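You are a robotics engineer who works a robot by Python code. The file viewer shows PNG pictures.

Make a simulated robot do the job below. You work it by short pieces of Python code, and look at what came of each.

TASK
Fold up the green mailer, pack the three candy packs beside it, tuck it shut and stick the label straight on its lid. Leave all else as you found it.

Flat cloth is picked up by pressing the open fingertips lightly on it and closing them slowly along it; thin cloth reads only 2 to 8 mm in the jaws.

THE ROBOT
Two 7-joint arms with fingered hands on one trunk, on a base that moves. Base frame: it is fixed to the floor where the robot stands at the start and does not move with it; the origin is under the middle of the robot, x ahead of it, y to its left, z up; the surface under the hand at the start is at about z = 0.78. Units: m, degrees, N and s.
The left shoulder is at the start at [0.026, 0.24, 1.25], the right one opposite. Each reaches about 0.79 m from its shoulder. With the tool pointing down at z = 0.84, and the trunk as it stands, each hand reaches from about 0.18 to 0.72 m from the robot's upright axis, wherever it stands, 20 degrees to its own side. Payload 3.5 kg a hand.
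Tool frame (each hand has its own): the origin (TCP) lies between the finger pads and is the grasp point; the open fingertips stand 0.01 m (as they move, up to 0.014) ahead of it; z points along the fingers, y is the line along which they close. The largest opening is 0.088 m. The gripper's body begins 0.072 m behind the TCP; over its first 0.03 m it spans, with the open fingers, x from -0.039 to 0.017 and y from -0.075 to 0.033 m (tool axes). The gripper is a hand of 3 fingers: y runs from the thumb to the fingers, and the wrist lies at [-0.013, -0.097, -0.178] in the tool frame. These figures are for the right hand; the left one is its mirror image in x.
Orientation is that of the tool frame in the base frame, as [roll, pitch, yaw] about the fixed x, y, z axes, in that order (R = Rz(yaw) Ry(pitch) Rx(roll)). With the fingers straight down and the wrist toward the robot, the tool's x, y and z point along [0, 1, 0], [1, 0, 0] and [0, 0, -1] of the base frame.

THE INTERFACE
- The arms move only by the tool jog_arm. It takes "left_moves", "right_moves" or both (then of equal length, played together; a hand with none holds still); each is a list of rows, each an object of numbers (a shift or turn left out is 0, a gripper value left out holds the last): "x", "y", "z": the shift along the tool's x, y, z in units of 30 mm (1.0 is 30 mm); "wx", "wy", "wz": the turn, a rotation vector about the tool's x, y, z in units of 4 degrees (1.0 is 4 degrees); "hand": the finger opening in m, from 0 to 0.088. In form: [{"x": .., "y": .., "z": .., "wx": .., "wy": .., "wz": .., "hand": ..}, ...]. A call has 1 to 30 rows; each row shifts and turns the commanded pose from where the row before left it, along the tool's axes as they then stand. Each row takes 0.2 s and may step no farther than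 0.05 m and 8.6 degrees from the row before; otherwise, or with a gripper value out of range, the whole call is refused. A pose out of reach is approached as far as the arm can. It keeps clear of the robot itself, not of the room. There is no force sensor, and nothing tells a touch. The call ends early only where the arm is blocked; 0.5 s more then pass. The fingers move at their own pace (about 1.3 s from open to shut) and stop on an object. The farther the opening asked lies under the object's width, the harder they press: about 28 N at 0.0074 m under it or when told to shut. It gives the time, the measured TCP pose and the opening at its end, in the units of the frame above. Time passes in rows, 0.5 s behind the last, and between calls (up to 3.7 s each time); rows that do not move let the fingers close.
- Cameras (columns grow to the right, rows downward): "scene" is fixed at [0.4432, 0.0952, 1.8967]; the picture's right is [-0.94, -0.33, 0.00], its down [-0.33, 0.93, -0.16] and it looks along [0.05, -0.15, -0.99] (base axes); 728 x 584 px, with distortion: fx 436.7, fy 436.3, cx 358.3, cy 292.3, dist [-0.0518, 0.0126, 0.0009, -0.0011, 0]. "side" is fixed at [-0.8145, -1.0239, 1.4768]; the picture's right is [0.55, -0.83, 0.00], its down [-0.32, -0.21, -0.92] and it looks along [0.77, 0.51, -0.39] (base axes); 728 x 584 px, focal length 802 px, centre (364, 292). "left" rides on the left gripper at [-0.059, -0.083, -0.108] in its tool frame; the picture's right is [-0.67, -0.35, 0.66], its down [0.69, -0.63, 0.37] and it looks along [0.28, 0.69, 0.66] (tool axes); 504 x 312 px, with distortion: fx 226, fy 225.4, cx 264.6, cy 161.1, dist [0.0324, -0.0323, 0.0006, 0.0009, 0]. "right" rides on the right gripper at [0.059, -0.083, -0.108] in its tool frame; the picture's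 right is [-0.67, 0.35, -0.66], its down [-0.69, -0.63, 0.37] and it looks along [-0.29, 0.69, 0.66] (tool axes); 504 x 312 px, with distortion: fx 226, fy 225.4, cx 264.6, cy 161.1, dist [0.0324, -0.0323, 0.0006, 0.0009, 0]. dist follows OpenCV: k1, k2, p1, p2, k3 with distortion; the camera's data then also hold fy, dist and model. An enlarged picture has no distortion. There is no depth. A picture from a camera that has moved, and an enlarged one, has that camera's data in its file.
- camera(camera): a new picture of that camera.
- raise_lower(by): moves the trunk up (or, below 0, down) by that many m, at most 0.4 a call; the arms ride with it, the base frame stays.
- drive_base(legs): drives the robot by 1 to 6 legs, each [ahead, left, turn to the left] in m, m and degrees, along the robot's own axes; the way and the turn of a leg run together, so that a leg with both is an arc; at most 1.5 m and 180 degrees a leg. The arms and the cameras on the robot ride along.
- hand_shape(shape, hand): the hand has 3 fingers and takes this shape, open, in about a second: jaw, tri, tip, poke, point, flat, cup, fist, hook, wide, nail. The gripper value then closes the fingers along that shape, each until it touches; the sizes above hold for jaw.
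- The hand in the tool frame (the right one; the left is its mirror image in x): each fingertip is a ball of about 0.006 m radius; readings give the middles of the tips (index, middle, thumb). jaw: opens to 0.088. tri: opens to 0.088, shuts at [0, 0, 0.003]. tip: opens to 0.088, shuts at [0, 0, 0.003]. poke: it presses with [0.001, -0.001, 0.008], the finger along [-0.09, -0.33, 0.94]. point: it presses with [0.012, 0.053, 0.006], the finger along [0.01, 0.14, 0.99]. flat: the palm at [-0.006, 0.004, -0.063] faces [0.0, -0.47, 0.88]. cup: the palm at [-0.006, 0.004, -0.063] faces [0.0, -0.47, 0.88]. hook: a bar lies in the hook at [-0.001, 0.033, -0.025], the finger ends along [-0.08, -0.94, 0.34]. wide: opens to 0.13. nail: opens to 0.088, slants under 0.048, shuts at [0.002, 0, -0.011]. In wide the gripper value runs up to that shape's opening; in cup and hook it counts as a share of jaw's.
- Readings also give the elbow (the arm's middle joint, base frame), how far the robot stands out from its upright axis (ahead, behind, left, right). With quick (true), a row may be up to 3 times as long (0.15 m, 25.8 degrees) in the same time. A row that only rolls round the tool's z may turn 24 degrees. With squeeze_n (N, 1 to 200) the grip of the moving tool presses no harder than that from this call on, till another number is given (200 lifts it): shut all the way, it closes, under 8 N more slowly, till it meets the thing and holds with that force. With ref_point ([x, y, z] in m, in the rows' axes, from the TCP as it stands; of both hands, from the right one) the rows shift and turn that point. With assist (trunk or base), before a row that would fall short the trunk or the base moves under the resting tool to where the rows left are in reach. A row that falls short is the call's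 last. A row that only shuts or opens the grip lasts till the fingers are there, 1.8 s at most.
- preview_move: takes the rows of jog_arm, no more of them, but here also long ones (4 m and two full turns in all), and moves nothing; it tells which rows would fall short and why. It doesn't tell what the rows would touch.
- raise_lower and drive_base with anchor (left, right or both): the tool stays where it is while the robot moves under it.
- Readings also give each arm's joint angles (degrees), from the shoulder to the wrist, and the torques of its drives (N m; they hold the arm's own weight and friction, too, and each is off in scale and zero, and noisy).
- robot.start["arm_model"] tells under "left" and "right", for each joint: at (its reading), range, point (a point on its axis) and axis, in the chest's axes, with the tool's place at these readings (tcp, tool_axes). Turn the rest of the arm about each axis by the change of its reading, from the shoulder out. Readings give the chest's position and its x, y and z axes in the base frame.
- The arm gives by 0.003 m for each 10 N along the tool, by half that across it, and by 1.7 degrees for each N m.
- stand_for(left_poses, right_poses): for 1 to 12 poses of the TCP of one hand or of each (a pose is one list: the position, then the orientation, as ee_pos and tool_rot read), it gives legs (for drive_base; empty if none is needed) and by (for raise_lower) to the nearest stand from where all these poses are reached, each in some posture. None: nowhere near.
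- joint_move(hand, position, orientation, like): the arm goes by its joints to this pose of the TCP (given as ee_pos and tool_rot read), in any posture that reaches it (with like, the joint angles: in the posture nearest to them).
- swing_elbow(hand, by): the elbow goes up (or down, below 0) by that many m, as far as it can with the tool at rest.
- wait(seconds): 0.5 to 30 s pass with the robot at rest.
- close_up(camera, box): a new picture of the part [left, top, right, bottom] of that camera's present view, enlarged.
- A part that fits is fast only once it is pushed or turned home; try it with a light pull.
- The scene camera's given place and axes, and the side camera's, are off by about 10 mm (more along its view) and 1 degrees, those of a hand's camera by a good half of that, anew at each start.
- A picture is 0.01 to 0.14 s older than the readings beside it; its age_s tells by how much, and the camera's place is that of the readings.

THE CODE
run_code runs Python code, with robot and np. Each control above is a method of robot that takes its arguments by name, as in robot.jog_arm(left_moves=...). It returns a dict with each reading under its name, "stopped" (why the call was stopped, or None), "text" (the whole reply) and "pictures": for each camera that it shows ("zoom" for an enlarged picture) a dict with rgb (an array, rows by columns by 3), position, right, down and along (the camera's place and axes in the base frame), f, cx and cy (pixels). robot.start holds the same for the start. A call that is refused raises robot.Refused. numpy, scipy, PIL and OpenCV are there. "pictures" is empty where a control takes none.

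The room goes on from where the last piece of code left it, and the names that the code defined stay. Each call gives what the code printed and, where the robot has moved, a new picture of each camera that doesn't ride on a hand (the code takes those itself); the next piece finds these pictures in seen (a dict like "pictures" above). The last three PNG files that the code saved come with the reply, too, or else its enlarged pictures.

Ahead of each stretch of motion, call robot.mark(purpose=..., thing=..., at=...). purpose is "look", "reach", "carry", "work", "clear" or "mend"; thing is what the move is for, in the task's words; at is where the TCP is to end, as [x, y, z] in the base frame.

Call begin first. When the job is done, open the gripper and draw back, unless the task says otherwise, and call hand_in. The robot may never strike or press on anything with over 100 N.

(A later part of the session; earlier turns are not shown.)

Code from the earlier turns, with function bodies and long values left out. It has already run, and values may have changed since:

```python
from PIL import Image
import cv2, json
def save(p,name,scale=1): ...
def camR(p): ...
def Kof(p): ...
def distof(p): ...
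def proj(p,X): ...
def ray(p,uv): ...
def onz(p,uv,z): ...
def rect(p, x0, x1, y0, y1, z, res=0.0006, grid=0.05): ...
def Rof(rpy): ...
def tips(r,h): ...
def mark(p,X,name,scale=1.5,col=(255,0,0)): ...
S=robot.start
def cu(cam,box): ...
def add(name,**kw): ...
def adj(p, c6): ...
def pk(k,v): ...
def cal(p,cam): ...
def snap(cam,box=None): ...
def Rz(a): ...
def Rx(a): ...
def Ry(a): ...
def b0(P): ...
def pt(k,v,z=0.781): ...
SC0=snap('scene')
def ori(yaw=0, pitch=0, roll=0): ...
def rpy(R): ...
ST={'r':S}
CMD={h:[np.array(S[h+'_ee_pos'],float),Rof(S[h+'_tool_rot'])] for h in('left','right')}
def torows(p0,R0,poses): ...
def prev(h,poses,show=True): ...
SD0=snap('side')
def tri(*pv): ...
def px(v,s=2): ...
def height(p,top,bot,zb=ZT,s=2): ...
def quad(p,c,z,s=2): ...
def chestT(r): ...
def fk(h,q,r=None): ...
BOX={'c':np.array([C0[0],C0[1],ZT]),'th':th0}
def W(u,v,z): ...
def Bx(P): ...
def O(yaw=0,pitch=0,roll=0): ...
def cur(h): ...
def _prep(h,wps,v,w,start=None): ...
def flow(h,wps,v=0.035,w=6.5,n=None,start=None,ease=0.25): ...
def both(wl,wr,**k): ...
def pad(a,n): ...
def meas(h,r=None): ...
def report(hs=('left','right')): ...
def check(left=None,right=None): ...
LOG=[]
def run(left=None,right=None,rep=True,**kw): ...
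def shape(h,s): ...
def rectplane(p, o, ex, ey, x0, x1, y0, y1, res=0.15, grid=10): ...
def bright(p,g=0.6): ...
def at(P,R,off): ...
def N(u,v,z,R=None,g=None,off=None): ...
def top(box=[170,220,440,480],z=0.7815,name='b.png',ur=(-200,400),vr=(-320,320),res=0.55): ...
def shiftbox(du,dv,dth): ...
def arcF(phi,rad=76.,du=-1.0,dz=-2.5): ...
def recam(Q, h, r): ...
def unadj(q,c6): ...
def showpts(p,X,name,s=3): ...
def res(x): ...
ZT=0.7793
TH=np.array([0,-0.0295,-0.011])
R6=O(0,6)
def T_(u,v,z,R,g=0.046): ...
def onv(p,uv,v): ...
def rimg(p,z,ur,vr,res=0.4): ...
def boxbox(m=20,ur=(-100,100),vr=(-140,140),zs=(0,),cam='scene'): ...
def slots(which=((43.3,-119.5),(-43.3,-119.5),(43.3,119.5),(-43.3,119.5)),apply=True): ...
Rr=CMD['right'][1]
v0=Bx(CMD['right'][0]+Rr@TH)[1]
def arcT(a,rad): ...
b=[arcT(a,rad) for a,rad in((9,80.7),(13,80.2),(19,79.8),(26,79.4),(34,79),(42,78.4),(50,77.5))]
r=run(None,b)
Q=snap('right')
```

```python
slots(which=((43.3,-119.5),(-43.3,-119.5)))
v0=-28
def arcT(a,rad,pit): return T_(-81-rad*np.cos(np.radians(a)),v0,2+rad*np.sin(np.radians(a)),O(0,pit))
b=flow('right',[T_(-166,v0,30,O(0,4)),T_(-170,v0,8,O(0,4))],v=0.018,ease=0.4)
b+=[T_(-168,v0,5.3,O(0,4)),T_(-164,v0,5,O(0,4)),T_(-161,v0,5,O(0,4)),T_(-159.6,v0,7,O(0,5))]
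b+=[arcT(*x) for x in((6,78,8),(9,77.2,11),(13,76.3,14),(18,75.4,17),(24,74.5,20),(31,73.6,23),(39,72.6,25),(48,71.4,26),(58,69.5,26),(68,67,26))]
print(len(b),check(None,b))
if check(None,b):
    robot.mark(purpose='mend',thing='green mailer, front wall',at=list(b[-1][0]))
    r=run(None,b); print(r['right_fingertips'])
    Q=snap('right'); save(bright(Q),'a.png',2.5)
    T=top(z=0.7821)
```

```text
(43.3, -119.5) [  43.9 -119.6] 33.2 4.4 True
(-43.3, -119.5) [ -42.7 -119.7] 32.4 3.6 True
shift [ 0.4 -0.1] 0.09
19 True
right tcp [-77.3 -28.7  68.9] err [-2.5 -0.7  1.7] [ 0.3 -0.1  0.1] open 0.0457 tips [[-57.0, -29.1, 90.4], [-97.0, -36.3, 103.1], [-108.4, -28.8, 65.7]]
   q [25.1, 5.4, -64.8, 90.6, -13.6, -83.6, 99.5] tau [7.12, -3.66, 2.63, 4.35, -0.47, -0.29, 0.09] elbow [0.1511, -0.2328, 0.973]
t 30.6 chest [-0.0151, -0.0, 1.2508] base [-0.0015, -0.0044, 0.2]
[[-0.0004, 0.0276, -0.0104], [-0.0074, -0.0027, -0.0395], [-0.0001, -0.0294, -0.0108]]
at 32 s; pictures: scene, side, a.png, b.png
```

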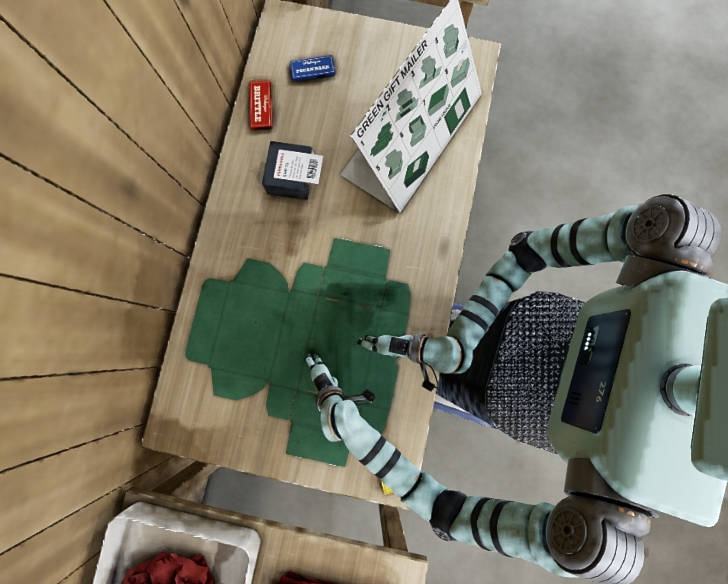

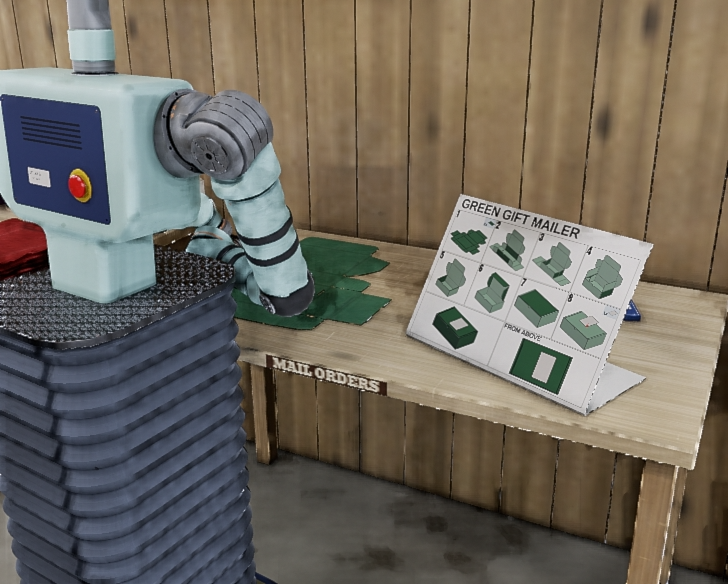

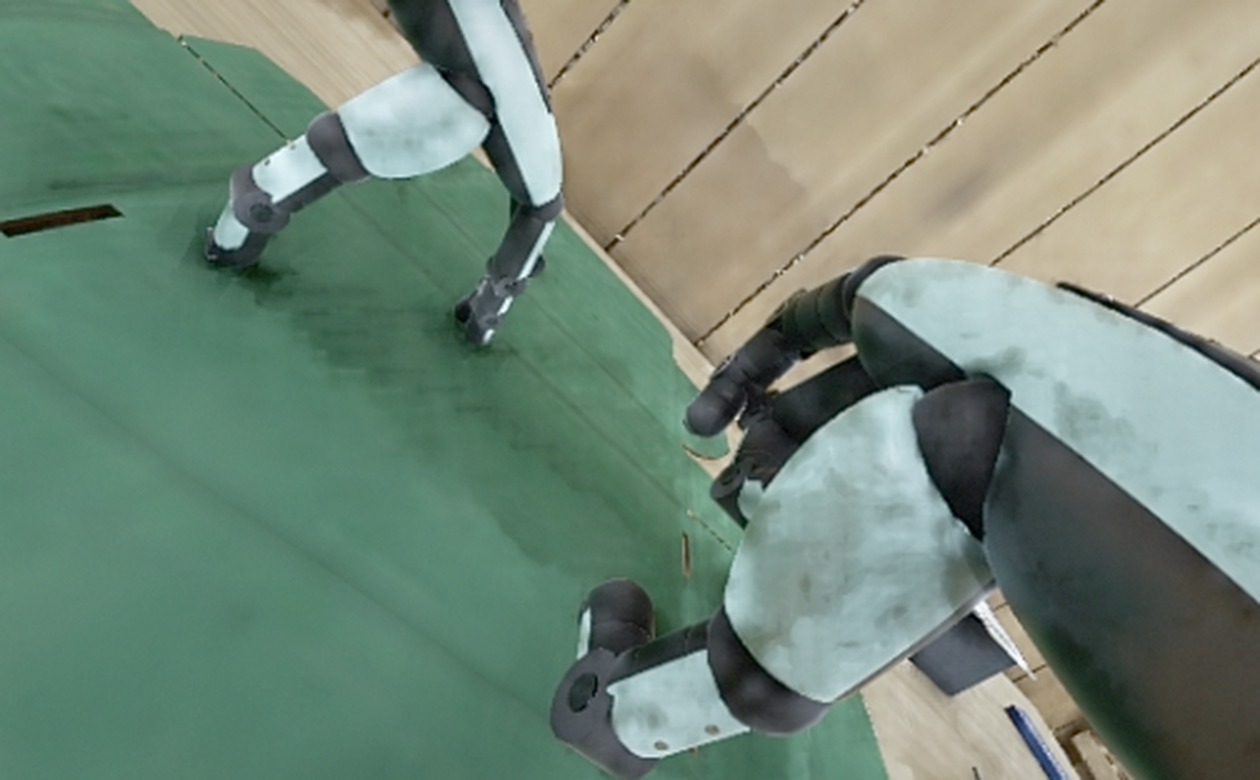

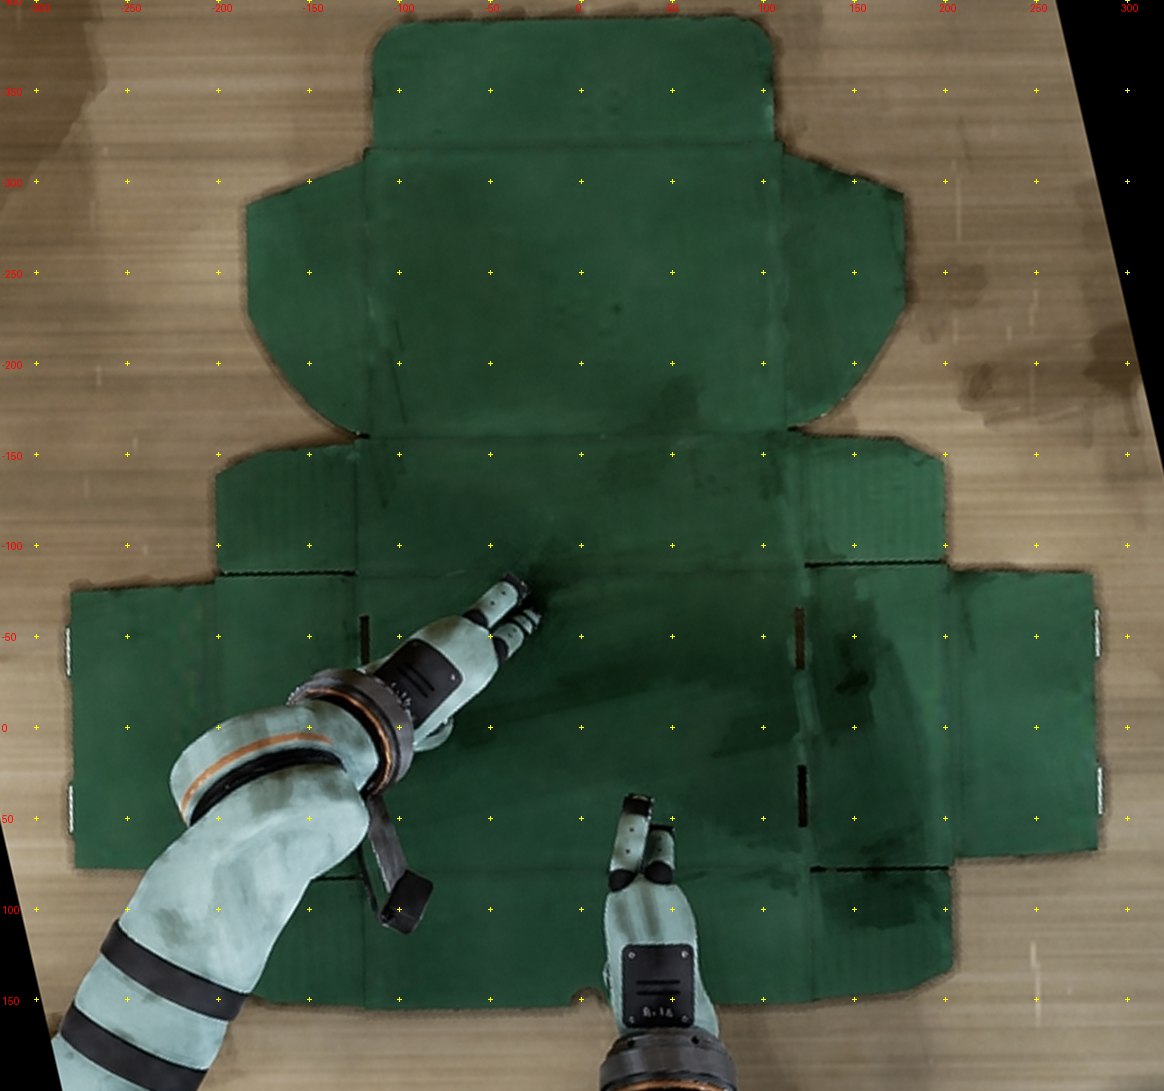

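```python
slots(which=((43.3,-119.5),(-43.3,-119.5)))
def jac(h,r,P=None):
    p,R,pts,axs=fk(h,r[h+'_joint angles'],r); P=p if P is None else P
    return np.array([np.cross(axs[i],P-pts[i]) for i in range(7)]),pts,axs,p,R
def grav(h,r):
    J,pts,axs,p,R=jac(h,r); g=np.array([0,0,9.81])
    ms=[((pts[1]+pts[3])/2,3),((pts[3]+pts[5])/2,5),(pts[5],6),(p+R@[-0.01*(1 if h=='right' else -1),-0.05,-0.11],7)]
    return np.array([[ (np.cross(axs[i],c-pts[i])@g if i<k else 0) for c,k in ms] for i in range(7)])
for i,r in enumerate([S]+LOG): print(i-1,r['right_joint torques'],np.round(grav('right',r)@[2.5,1.2,0.4,0.7],2).tolist())
free=[S,LOG[0],LOG[1],LOG[3],LOG[6],LOG[7]]
A=np.vstack([grav('right',r) for r in free]); y=np.concatenate([r['right_joint torques'] for r in free]); wt=np.tile([1,1,1,1,4,4,8],len(free))
A2=np.c_[A,np.tile(np.eye(7),(len(free),1))]; sol=np.linalg.lstsq(np.vstack([A2*wt[:,None],np.eye(11)*0.3]),np.r_[y*wt,0.3*np.array([2.5,1.2,0.4,0.7]+[0]*7)],rcond=None)[0]; print(np.round(sol,2))
print(np.round((y-A2@sol).reshape(-1,7),2))
for i,r in enumerate(LOG):
    d=np.array(r['right_joint torques'])-grav('right',r)@sol[:4]-sol[4:]
    J=jac('right',r,tips(r,'right')[2])[0]; w=np.array([1,1,1,1,4,4,8])
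    F=np.linalg.lstsq(J*w[:,None],d*w,rcond=None)[0]; print(i,np.round(F@Rz(BOX['th']),1),np.round(d,2))
print(LOG[-1]['left_fingertips'],LOG[-1]['left_gripper_width'],LOG[-1]['left_joint torques'])
```

```text
(43.3, -119.5) [  48.7 -119.3] 33.2 4.4 True
(-43.3, -119.5) [ -37.9 -120.8] 32.4 4.0 True
shift [ 3.3 -0.6] 0.99
-1 [8.71, -2.57, -0.24, 3.42, -0.03, 0.05, 0.1] [7.71, -1.86, -0.45, 3.9, -0.05, 0.18, 0.01]
0 [5.23, -3.13, 1.9, 4.52, -0.29, -0.2, 0.11] [4.68, -3.31, 1.41, 4.86, -0.32, 0.01, 0.01]
1 [6.13, -3.09, 2.18, 4.1, -0.28, -0.14, 0.09] [4.94, -3.22, 1.59, 4.81, -0.32, -0.02, 0.01]
2 [7.03, -2.73, 2.8, 3.65, -0.59, -0.03, 0.18] [5.3, -3.21, 1.7, 4.78, -0.31, -0.02, 0.01]
3 [6.64, -3.91, 2.23, 4.0, -0.28, -0.08, 0.09] [5.5, -3.2, 1.73, 4.8, -0.31, 0.01, 0.01]
4 [6.75, -2.95, 2.72, 3.18, -0.59, -0.24, 0.12] [5.68, -4.19, 1.55, 4.8, -0.27, 0.01, 0.01]
5 [8.76, -5.66, 2.95, 4.93, -0.93, 0.04, 0.21] [5.7, -4.2, 1.55, 4.81, -0.27, 0.01, 0.01]
6 [7.26, -4.23, 1.8, 4.48, -0.36, -0.06, 0.15] [6.54, -4.11, 1.67, 4.78, -0.25, 0.04, 0.01]
7 [7.12, -3.66, 2.63, 4.35, -0.47, -0.29, 0.09] [6.48, -3.67, 2.23, 4.66, -0.38, -0.05, 0.02]
[ 2.97  1.36  0.13  0.82  0.67 -0.37  0.41 -0.31  0.03 -0.15  0.09]
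[[ 0.17 -0.27 -0.21 -0.05 -0.   -0.01 -0.  ]
 [-0.26  0.3   0.1   0.16  0.05 -0.05  0.  ]
 [ 0.36  0.25  0.21 -0.21  0.06  0.03 -0.02]
 [ 0.29 -0.58  0.12 -0.3   0.05  0.06 -0.02]
 [-0.17  0.11 -0.23  0.19 -0.1   0.05  0.05]
 [-0.33  0.17  0.04  0.18 -0.06 -0.08 -0.02]]
0 [-0.5 -0.3  0.1] [-0.26  0.3   0.1   0.16  0.05 -0.05  0.  ]
1 [ 0.8  0.2 -1. ] [ 0.36  0.25  0.21 -0.21  0.06  0.03 -0.02]
2 [ 4.5  1.  -3.1] [ 0.89  0.6   0.72 -0.63 -0.26  0.14  0.07]
3 [ 0.4  0.5 -0.3] [ 0.29 -0.58  0.12 -0.3   0.05  0.06 -0.02]
4 [ 3.9 -0.3 -3.8] [ 0.22  1.43  0.79 -1.12 -0.3  -0.1   0.02]
5 [4.1 1.1 2. ] [ 2.2  -1.27  1.03  0.62 -0.64  0.18  0.11]
6 [ 0.5  0.2 -0.2] [-0.17  0.11 -0.23  0.19 -0.1   0.05  0.05]
7 [-0.8 -0.6  0.6] [-0.33  0.17  0.04  0.18 -0.06 -0.08 -0.02]
[[-0.0053, 0.0485, 0.0019], [0.0093, 0.0505, 0.0028], [-0.0015, -0.0462, 0.0005]] 0.0778 [3.55, 2.97, -0.6, -0.3, -0.03, -1.25, -0.1]
at 34 s; pictures: 085_zoom.png
```

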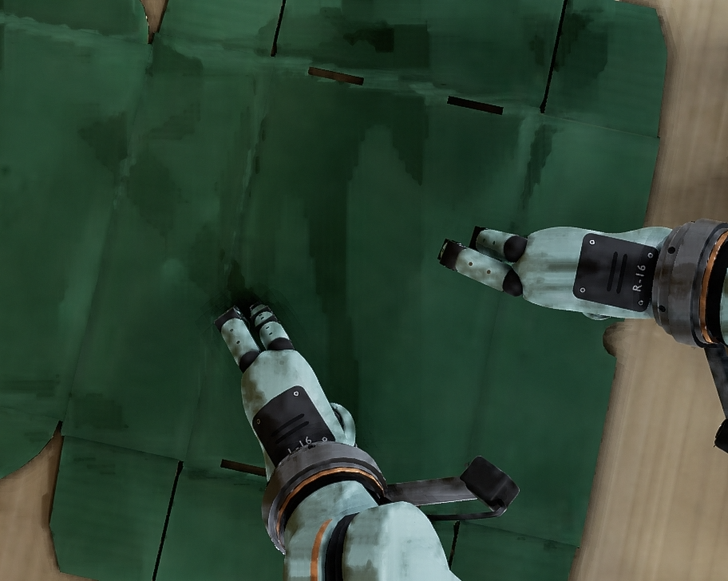

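```python
GSOL={'right':sol}
def force(h,r=None,P=None):
    r=r or ST['r']; s=GSOL[h]
    d=np.array(r[h+'_joint torques'])-grav(h,r)@s[:4]-s[4:]
    J=jac(h,r,P)[0]; w=np.array([1,1,1,1,4,4,8])
    return np.round(np.linalg.lstsq(J*w[:,None],d*w,rcond=None)[0]@Rz(BOX['th']),1)
def fitgrav(h,free):
    A=np.vstack([grav(h,r) for r in free]); y=np.concatenate([r[h+'_joint torques'] for r in free]); wt=np.tile([1,1,1,1,4,4,8],len(free))
    A2=np.c_[A,np.tile(np.eye(7),(len(free),1))]
    GSOL[h]=np.linalg.lstsq(np.vstack([A2*wt[:,None],np.eye(11)*0.6]),np.r_[y*wt,0.6*np.array([2.9,1.35,0.2,0.8]+[0]*7)],rcond=None)[0]
fitgrav('left',[S,LOG[0]]); print([force('left',r).tolist() for r in LOG])
v0=-22; R4=O(0,4)
pl=Bx(CMD['left'][0])
wl=[(W(pl[0],pl[1],24),O(-44),0.088),(W(8,20,30),O(-66),0.03),(W(-3,-9,20),O(-80),0.0)]
wr=[T_(-150,v0-3,50,O(0,14)),T_(-170,v0,22,R4),T_(-171,v0,12,R4)]
a,b=both(wl,wr,v=0.025)
a+=[(W(-3,-9,z),O(-80),0.0) for z in(16,11,7,4.5)]
b+=[T_(-171,v0,10,R4)]*3+[T_(-169,v0,5.3,R4),T_(-165,v0,5,R4),T_(-161,v0,5,R4),T_(-158,v0,5.2,R4),T_(-156.5,v0,5.8,R4)]
print(len(a),len(b),check(a,b))
if check(a,b):
    robot.mark(purpose='mend',thing='green mailer, front wall',at=list(b[-1][0]))
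    r=run(a,b); print(r['right_fingertips'],r['left_fingertips'],force('right',P=tips(r,'right')[2]),force('left'))
    Q=snap('right',[130,170,350,312]); save(bright(Q),'a.png',2.5)
    T=top(z=0.7821)
```

```text
[[-0.2, 0.2, 0.4], [0.5, -0.8, -7.8], [-1.9, -0.4, -6.4], [-3.9, 0.7, -7.2], [-4.7, 1.1, -9.9], [-3.3, 1.6, -11.3], [0.4, -0.8, -13.2], [-3.0, 0.5, -12.7]]
12 16 True
left tcp [-5.  -9.  10.5] err [-2. -0.  6.] [-0.3 -0.5 -0. ] open 0.0 tips [[-10.5, -6.9, 9.3], [4.4, -6.7, 8.2], [-3.3, -8.4, 10.2]]
   q [34.1, 19.8, -31.2, 66.4, 82.1, -70.8, -35.2] tau [6.45, 0.88, -0.21, 0.77, -0.09, -0.56, -0.01] elbow [0.2154, 0.3064, 1.0175]
right tcp [-129.2  -22.7    1.5] err [-2.9 -0.7  4.6] [ 0.  -0.1 -0. ] open 0.0466 tips [[-102.4, -23.1, 13.8], [-134.7, -30.1, 40.7], [-162.0, -23.4, 10.0]]
   q [21.3, 1.8, -60.0, 85.6, 5.2, -85.4, 88.8] tau [8.58, -3.09, 3.71, 2.43, -1.12, -0.28, 0.13] elbow [0.1339, -0.2182, 0.967]
t 40.5 chest [-0.0176, 0.0006, 1.2511] base [-0.0015, -0.0044, 0.2]
[[-0.0004, 0.0276, -0.0104], [-0.0074, -0.0027, -0.0395], [-0.0007, -0.0321, -0.0108]] [[-0.0051, -0.0031, 0.0011], [0.0096, -0.0007, 0.0024], [0.0018, -0.0003, 0.0003]] [ 7.8 -0.2 -4.6] [ -1.9  -2.2 -12.2]
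at 40 s; pictures: scene, side, a.png, b.png
```

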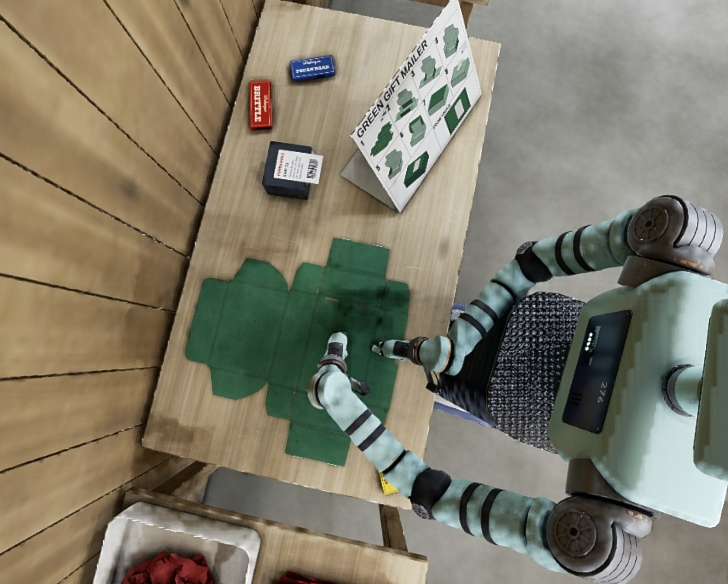

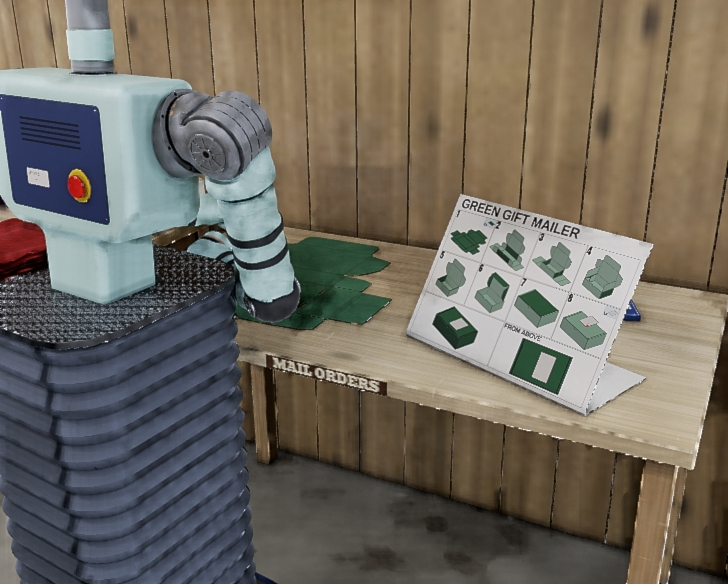

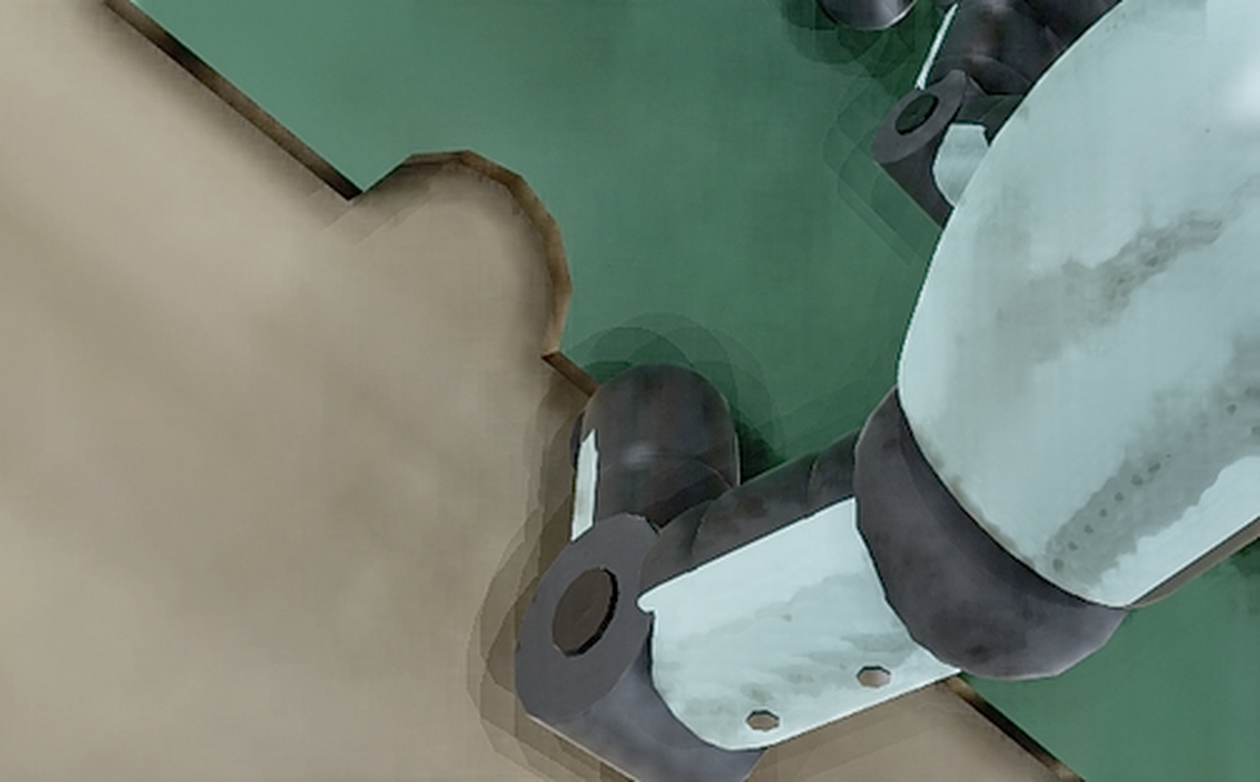

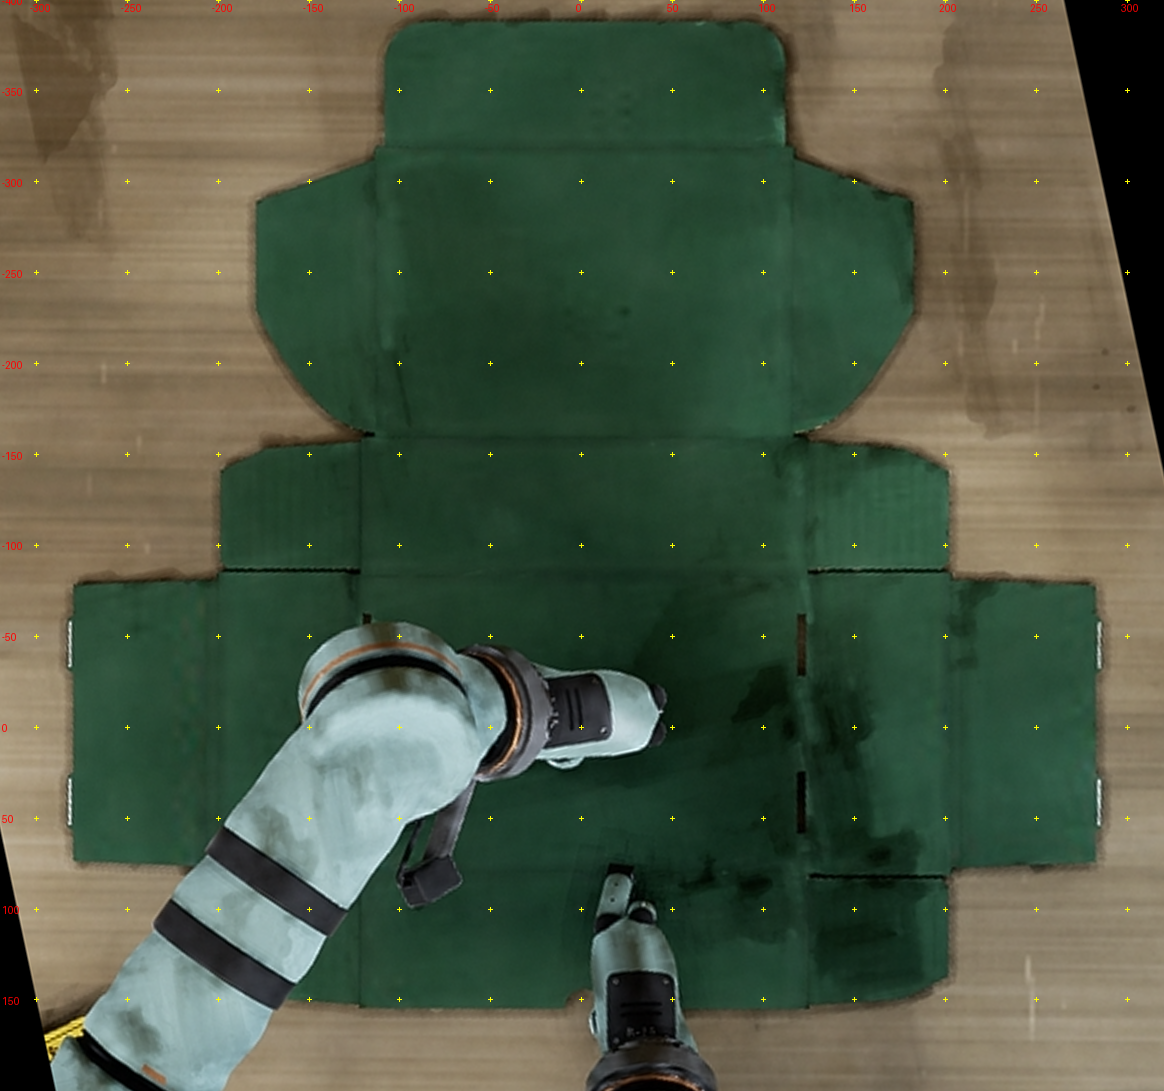

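```python
shiftbox(1.7,-0.8,0); v0=Bx(CMD['right'][0]+R4@TH)[1]
def arcT(a,rad,pit): return T_(-81-rad*np.cos(np.radians(a)),v0,2+rad*np.sin(np.radians(a)),O(0,pit))
robot.mark(purpose='work',thing='green mailer, front wall',at=list(arcT(60,68,20)[0]))
st=[[(3.5,76.5,5),(6,75.5,6),(9,75,7),(12,74.5,9)],[(16,74,11),(21,73.5,13),(27,73,15)],[(34,72.5,17),(42,72,19),(50,71,20),(58,70,20)]]
ims=[]
for i,s_ in enumerate(st):
    b=[arcT(*x) for x in s_]
    a=[(CMD['left'][0]-[0,0,0.003],CMD['left'][1],0.0)] if i==0 else None
    r=run(a,b); F=force('right',P=tips(r,'right')[2]); print('F',F,force('left'),r['right_fingertips'][2])
    ims.append(snap('right',[130,170,350,312]))
    if np.linalg.norm(F)<2.2: break
for i,q in enumerate(ims): save(bright(q),'abc'[i]+'.png',2.5)
```

```text
left tcp [ -5.5 -10.3  11.2] err [-0.8 -2.1  9.7] [-0.4 -0.5 -0. ] open 0.0 tips [[-11.1, -8.1, 10.0], [3.8, -8.0, 8.9], [-3.8, -9.7, 10.9]]
   q [34.2, 19.7, -31.2, 66.4, 82.1, -70.7, -35.2] tau [3.79, 2.01, -1.28, -1.75, -1.0, -0.95, -0.18] elbow [0.214, 0.3087, 1.0159]
right tcp [-123.7  -22.5   11.8] err [-0.7 -1.3  0.6] [ 0.1 -0.2  0.2] open 0.0442 tips [[-98.2, -22.8, 26.5], [-132.7, -30.0, 50.3], [-151.7, -23.3, 19.6]]
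   q [21.8, 3.2, -62.3, 87.6, 0.8, -84.9, 92.0] tau [6.94, -4.56, 2.13, 4.27, -0.36, -0.15, 0.11] elbow [0.1339, -0.2228, 0.968]
t 41.8 chest [-0.015, 0.0008, 1.2506] base [-0.0014, -0.0044, 0.2]
F [-0.1 -0.   0.4] [  0.5  -1.8 -20.4] [-0.0007, -0.0263, -0.0122]
at 42 s; pictures: scene, side, a.png
```

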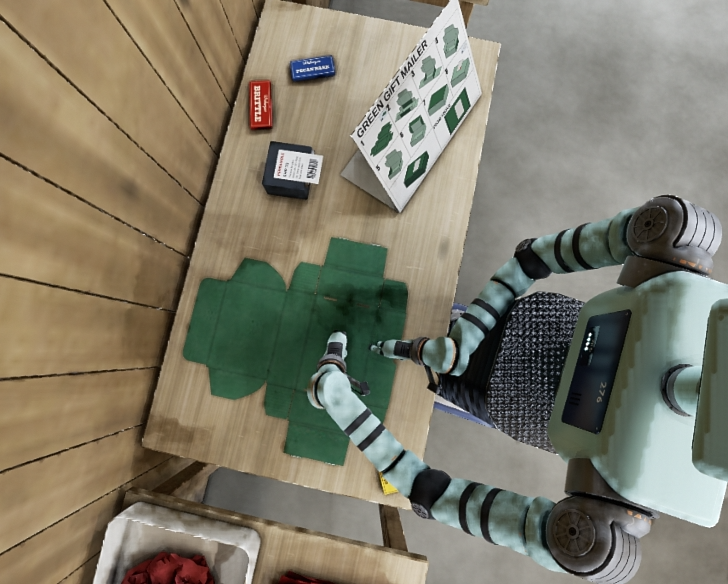

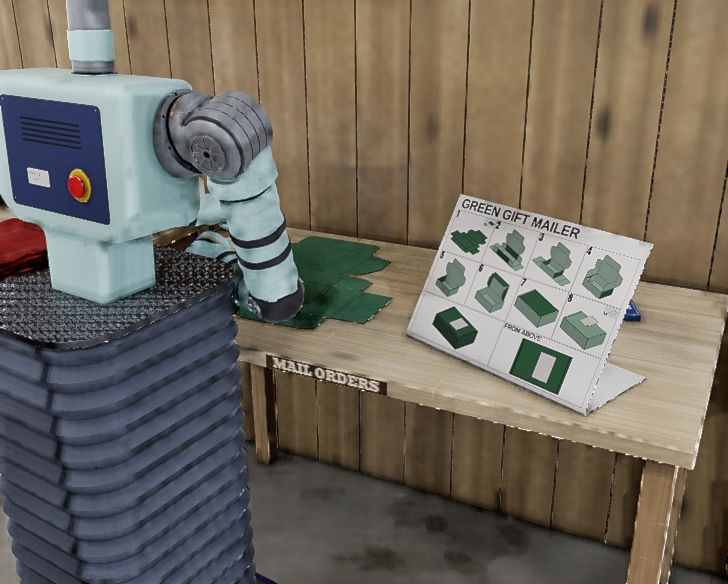

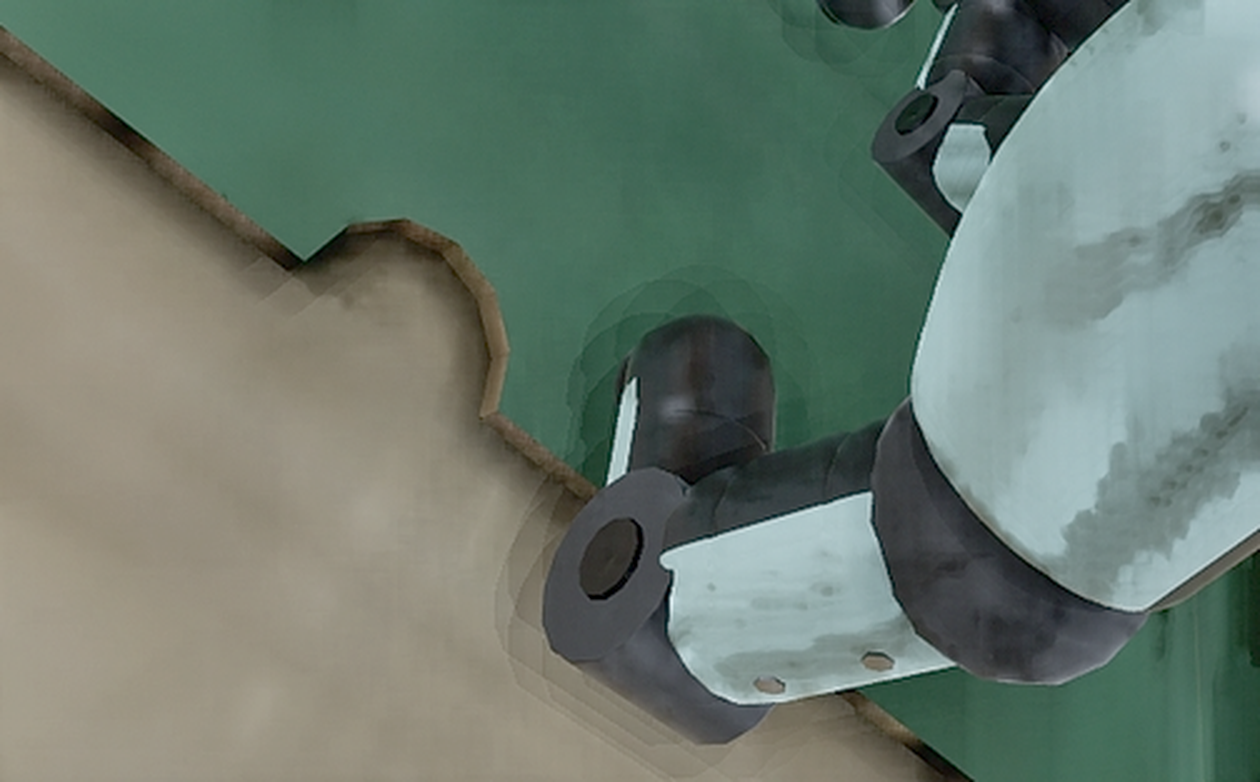

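```python
rc=LOG[-2]; p,R=meas('right',rc)
for vv in(-22,-23,-24):
    print('ball centre',onv(Q,px((661,440),2.5),vv),'knuckle face',onv(Q,px((585,610),2.5),vv+7.5),'nail corner',onv(Q,px((573,447),2.5),vv+4))
print('ball radius mm',76/2.5/Q['f']*np.linalg.norm(Q['position']-tips(rc,'right')[2])*1000)
print('edge top',Bx(onz(Q,px([(135,0),(362,192),(556,351),(596,387),(965,677)],2.5),ZT+0.0028)))
print('edge bottom',Bx(onz(Q,px([(107,4),(350,200),(543,358),(585,397)],2.5),ZT)))
print(Bx(Q['position']))
Ql=snap('left'); print(proj(Ql,W(-160,-22,8))); save(bright(Ql),'a.png',2.5)
slots(which=((43.3,-119.5),(-43.3,-119.5)))
```

```text
ball centre [[-160.30858576  -22.            6.73248995]] knuckle face [[-179.73883497  -14.5          18.63088653]] nail corner [[-162.2830219   -18.            0.22454972]]
ball centre [[-159.35623184  -23.            5.0359982 ]] knuckle face [[-179.06281499  -15.5          16.9158349 ]] nail corner [[-161.29241251  -19.           -1.74909204]]
ball centre [[-158.40387792  -24.            3.33950644]] knuckle face [[-178.38679501  -16.5          15.20078328]] nail corner [[-160.30180312  -20.           -3.7227338 ]]
ball radius mm 6.703053897468765
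edge top [[-157.14600054   33.06647513    2.8       ]
 [-157.6667184    10.3215157     2.8       ]
 [-157.80198766  -11.35112296    2.8       ]
 [-158.06620787  -16.27935044    2.8       ]
 [-157.38666937  -66.59499006    2.8       ]]
edge bottom [[-157.28142502   34.35883719    0.        ]
 [-157.31099731   10.14650062    0.        ]
 [-157.50773987  -11.79884687    0.        ]
 [-157.89416966  -17.11707034    0.        ]]
[-209.79905682   29.9664695    94.89317711]
[[508.91440821  17.86970266]]
(43.3, -119.5) [  48.7 -119.6] 33.2 4.4 True
(-43.3, -119.5) [ -37.9 -120. ] 33.2 4.4 True
shift [ 4.9 -0.3] 0.25
at 42 s; pictures: a.png
```

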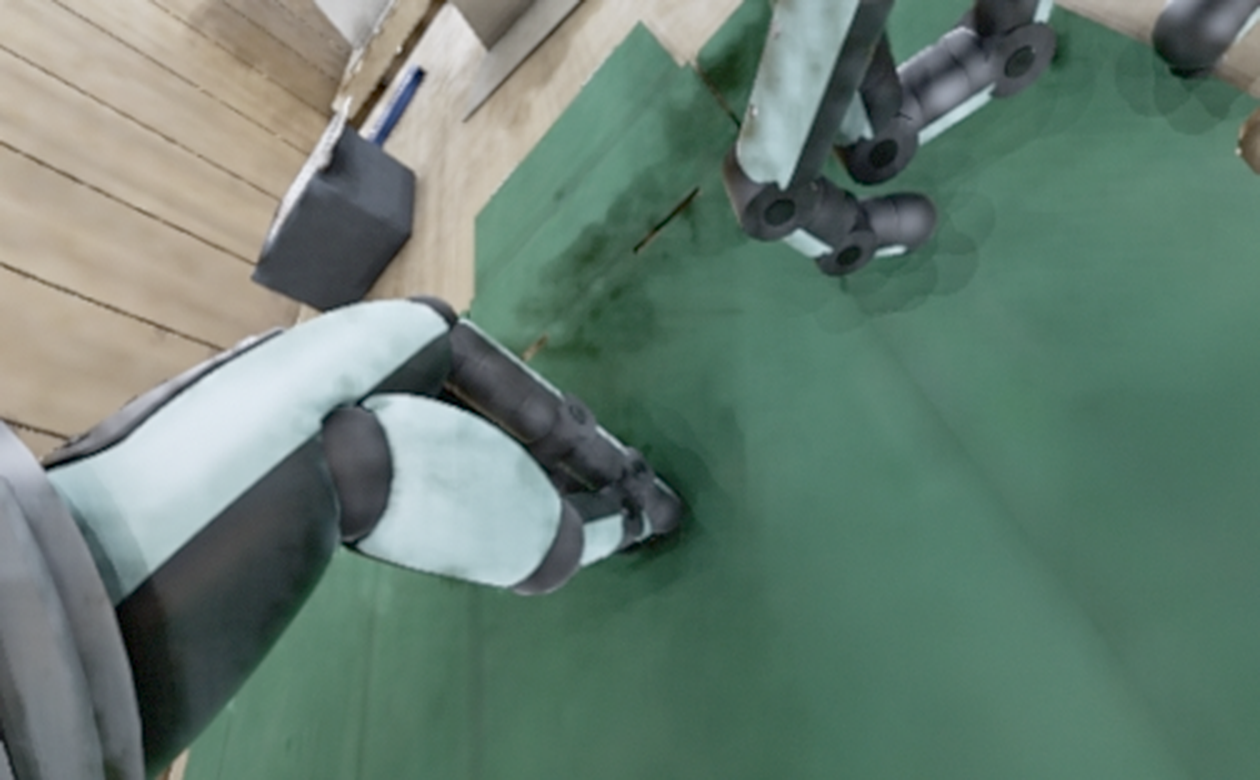

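```python
Qa=snap('left',[430,0,504,46]); save(bright(Qa,0.5),'a.png',2.5)
Qb=snap('left',[305,60,389,112]); save(bright(Qb,0.5),'b.png',2.5)
print((proj(Qa,tips(ST['r'],'right')[2])+.5)*2.5,(proj(Qb,tips(ST['r'],'right')[0])+.5)*2.5)
Qr=snap('right',[130,170,350,312]); 
print(tri((Qa,px((900,300),2.5)),(Qr,px((697,393),2.5))))
```

```text
[[935.66351235 191.59254518]] [[980.34610784 403.42375961]]
(array([0.3484, 0.0645, 0.7987]), array([1., 1.]))
at 42 s; pictures: a.png, b.png
```

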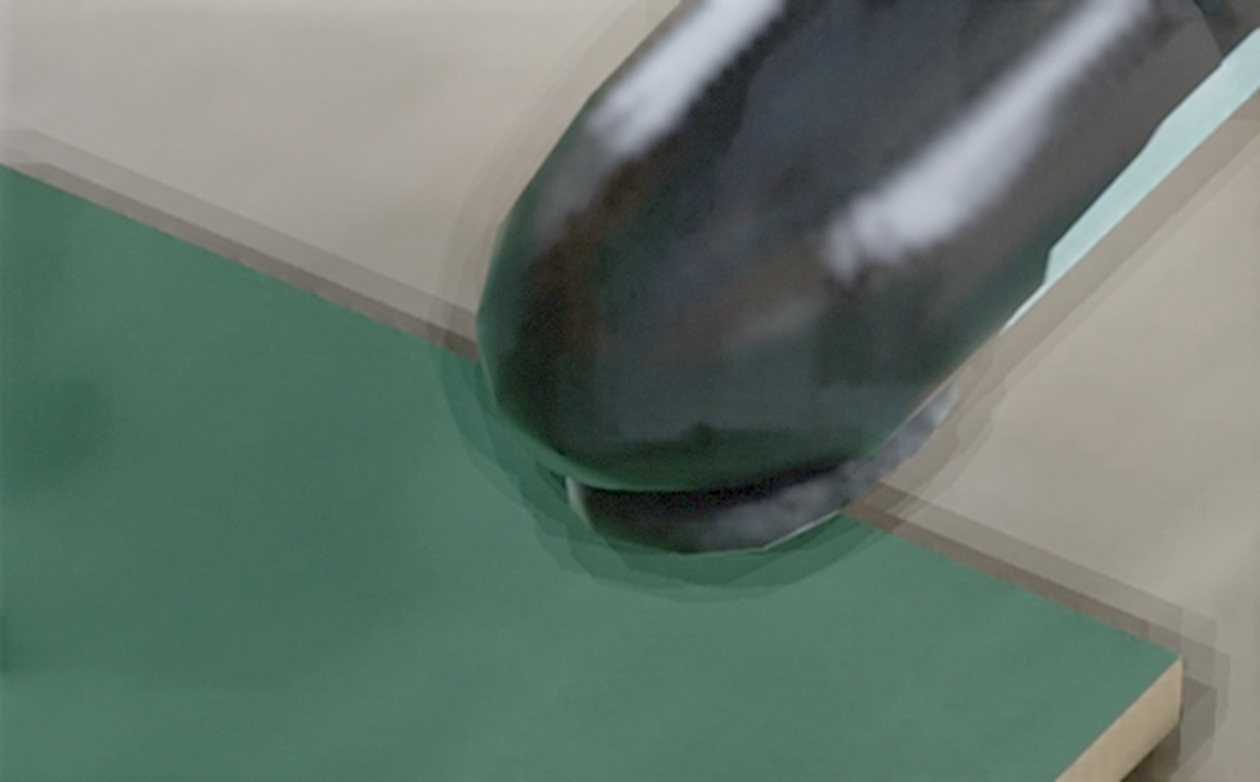

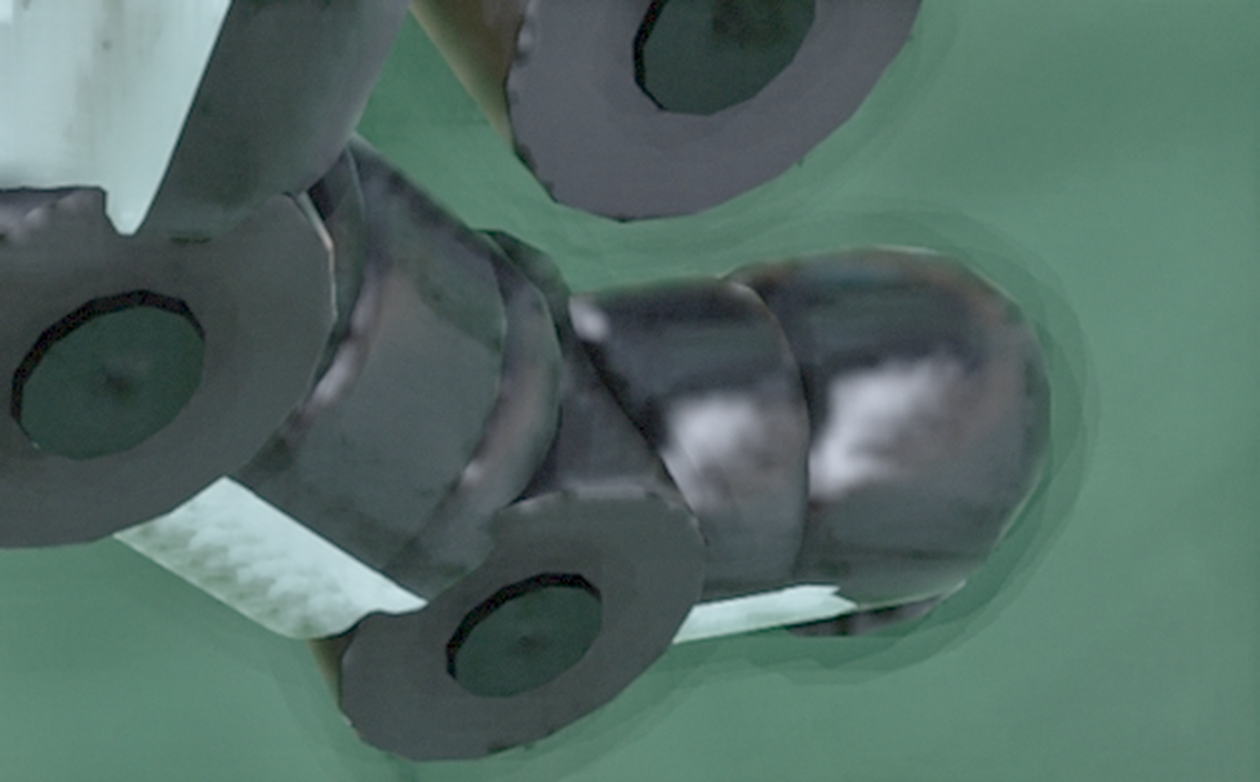

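```python
pc=Bx(CMD['right'][0]); print(pc)
pe=Bx(at(W(-170,-22,16),O(0,3),np.array([0,-0.0497,0.001]))); print(pe)
robot.mark(purpose='mend',thing='green mailer, front wall',at=list(W(*pe)))
TR=[(0.046,ST['r'],Qr)]
for f,g in((0.3,0.055),(0.55,0.065),(0.8,0.076),(1,0.088)):
    P=pc+(pe-pc)*f; P[2]=pc[2]+(pe[2]-pc[2])*min(1,f*1.5)
    r=run(None,[(W(*P),O(0,9-6*f),g)],rep=False); TR.append((g,r,snap('right',[130,170,350,312]))); print(g,r['right_gripper_width'],r['right_fingertips'])
report()
out=Image.new('RGB',(5*330,560))
for i,(g,r,q) in enumerate(TR):
    p,R=meas('right',r); out.paste(rectplane(bright(q),p+R[:,0]*0.004,R[:,1],R[:,2],-66,-20,-60,18,res=0.14),(i*330,0))
out.save('a.png')
```

```text
[-127.98015351  -20.33540209   11.23966594]
[-120.42044808  -22.           19.59972656]
0.055 0.0552 [[0.0003, 0.0335, -0.006], [-0.0074, -0.0027, -0.0395], [0.0003, -0.0339, -0.0072]]
0.065 0.0645 [[0.0005, 0.0391, 0.0001], [-0.0074, -0.0027, -0.0395], [0.0003, -0.0385, -0.0007]]
0.076 0.0757 [[0.0003, 0.0437, 0.0027], [-0.0074, -0.0027, -0.0395], [-0.0003, -0.0442, 0.0024]]
0.088 0.0819 [[-0.0007, 0.0486, 0.002], [-0.0074, -0.0027, -0.0395], [-0.0005, -0.0501, 0.0006]]
left tcp [-10.5 -10.   11.2] err [-0.8 -2.2  9.7] [-0.5 -0.6 -0. ] open 0.0 tips [[-16.0, -7.9, 10.0], [-1.1, -7.8, 8.9], [-8.7, -9.4, 10.9]]
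   q [34.2, 19.7, -31.2, 66.4, 82.1, -70.7, -35.2] tau [3.66, 1.99, -1.34, -1.72, -0.94, -0.94, -0.16] elbow [0.214, 0.3087, 1.0159]
right tcp [-120.2  -24.    20.8] err [ 0.2 -2.   1.2] [ 0.2 -0.3 -0.2] open 0.0819 tips [[-71.6, -24.8, 21.6], [-125.2, -31.5, 60.1], [-170.2, -24.3, 17.3]]
   q [23.4, 1.5, -57.3, 87.3, 9.4, -88.5, 86.6] tau [7.13, -4.66, 2.11, 4.34, -0.28, -0.12, 0.11] elbow [0.147, -0.2131, 0.9731]
t 45.2 chest [-0.0151, 0.0007, 1.2505] base [-0.0015, -0.0044, 0.2]
at 46 s; pictures: scene, side, a.png
```

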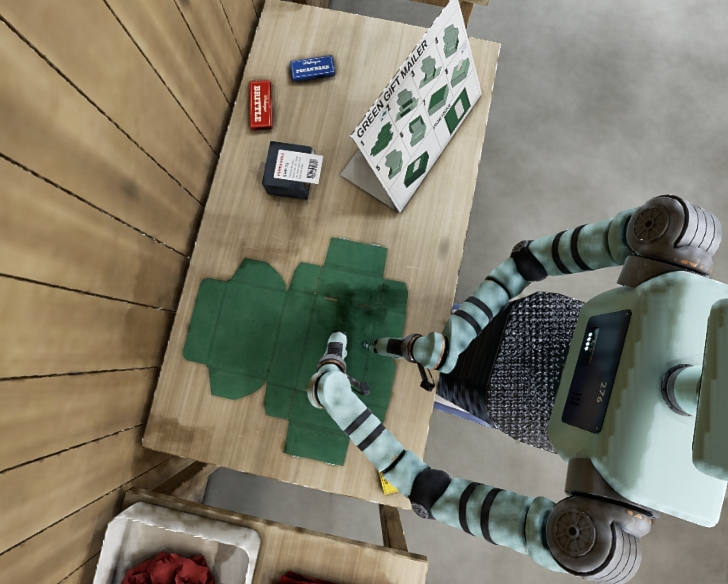

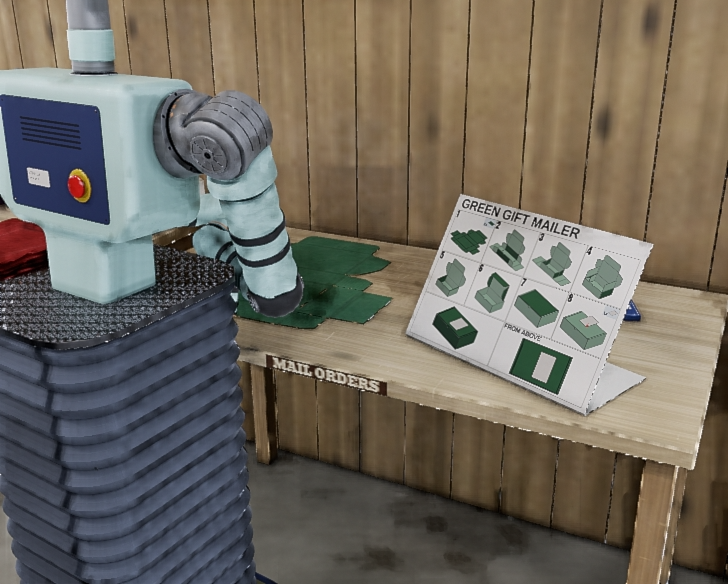

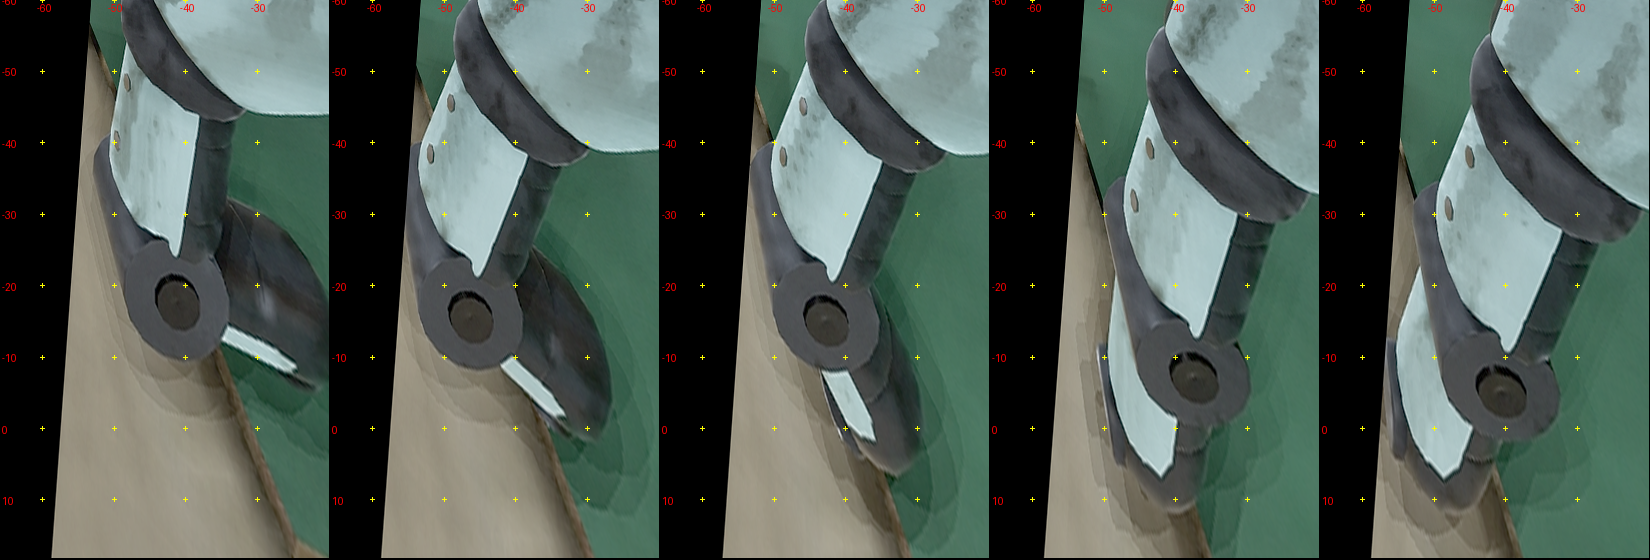

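```python
GT=[0.030,0.046,0.055,0.065,0.076,0.088]; TY=[-21.5,-29.5,-33.9,-38.5,-44.2,-50]; TZ=[-11,-11,-7.2,-0.7,2.4,0.8]
def thoff(g): return np.array([0,np.interp(g,GT,TY),np.interp(g,GT,TZ)])/1000
def TP(u,v,z,R,g): return (at(W(u,v,z),R,thoff(g)),R,g)
v0=-22
seq=[(-169,9,4,.088),(-167,4.6,5,.088),(-163,4,5,.088),(-159.5,4.2,5,.088),(-157.5,4.9,7,.083),(-156.2,6.1,9,.077),(-155.2,7.5,11,.072),(-154.3,9,13,.067),(-153.5,10.5,15,.061),(-152.7,12,17,.055),(-152,13,19,.049),(-151.3,14,21,.044)]
b=[TP(u,v0,z,O(0,p_),g) for u,z,p_,g in seq]
print(check(None,b))
robot.mark(purpose='mend',thing='green mailer, front wall',at=list(b[-1][0]))
r=run(None,b); F=force('right',P=tips(r,'right')[2]); print('F',F,force('left'),r['right_fingertips'])
Q=snap('right',[130,170,350,312]); save(bright(Q),'a.png',2.5)
Qa=snap('left',[340,0,504,102]); save(bright(Qa,0.5),'b.png',2.5)
```

```text
True
right tcp [-127.3  -20.5   22.6] err [-6.5  1.5  8.7] [0.4 1.6 0.2] open 0.0744 tips [[-102.1, -20.3, 25.5], [-145.8, -28.4, 65.7], [-158.8, -23.1, 7.5]]
   q [20.8, 5.0, -66.6, 88.3, -12.2, -81.2, 98.7] tau [4.3, 1.34, 3.4, -2.1, 0.11, -0.43, -0.08] elbow [0.1307, -0.2357, 0.9681]
t 50.9 chest [-0.0198, -0.0002, 1.2507] base [-0.0015, -0.0044, 0.2]
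F [  9.7  -0.6 -18.2] [ -7.1  -0.3 -15.1] [[0.0001, 0.0247, 0.0057], [-0.0074, -0.0031, -0.0469], [-0.0027, -0.0348, 0.0037]]
at 53 s; pictures: scene, side, a.png, b.png
```

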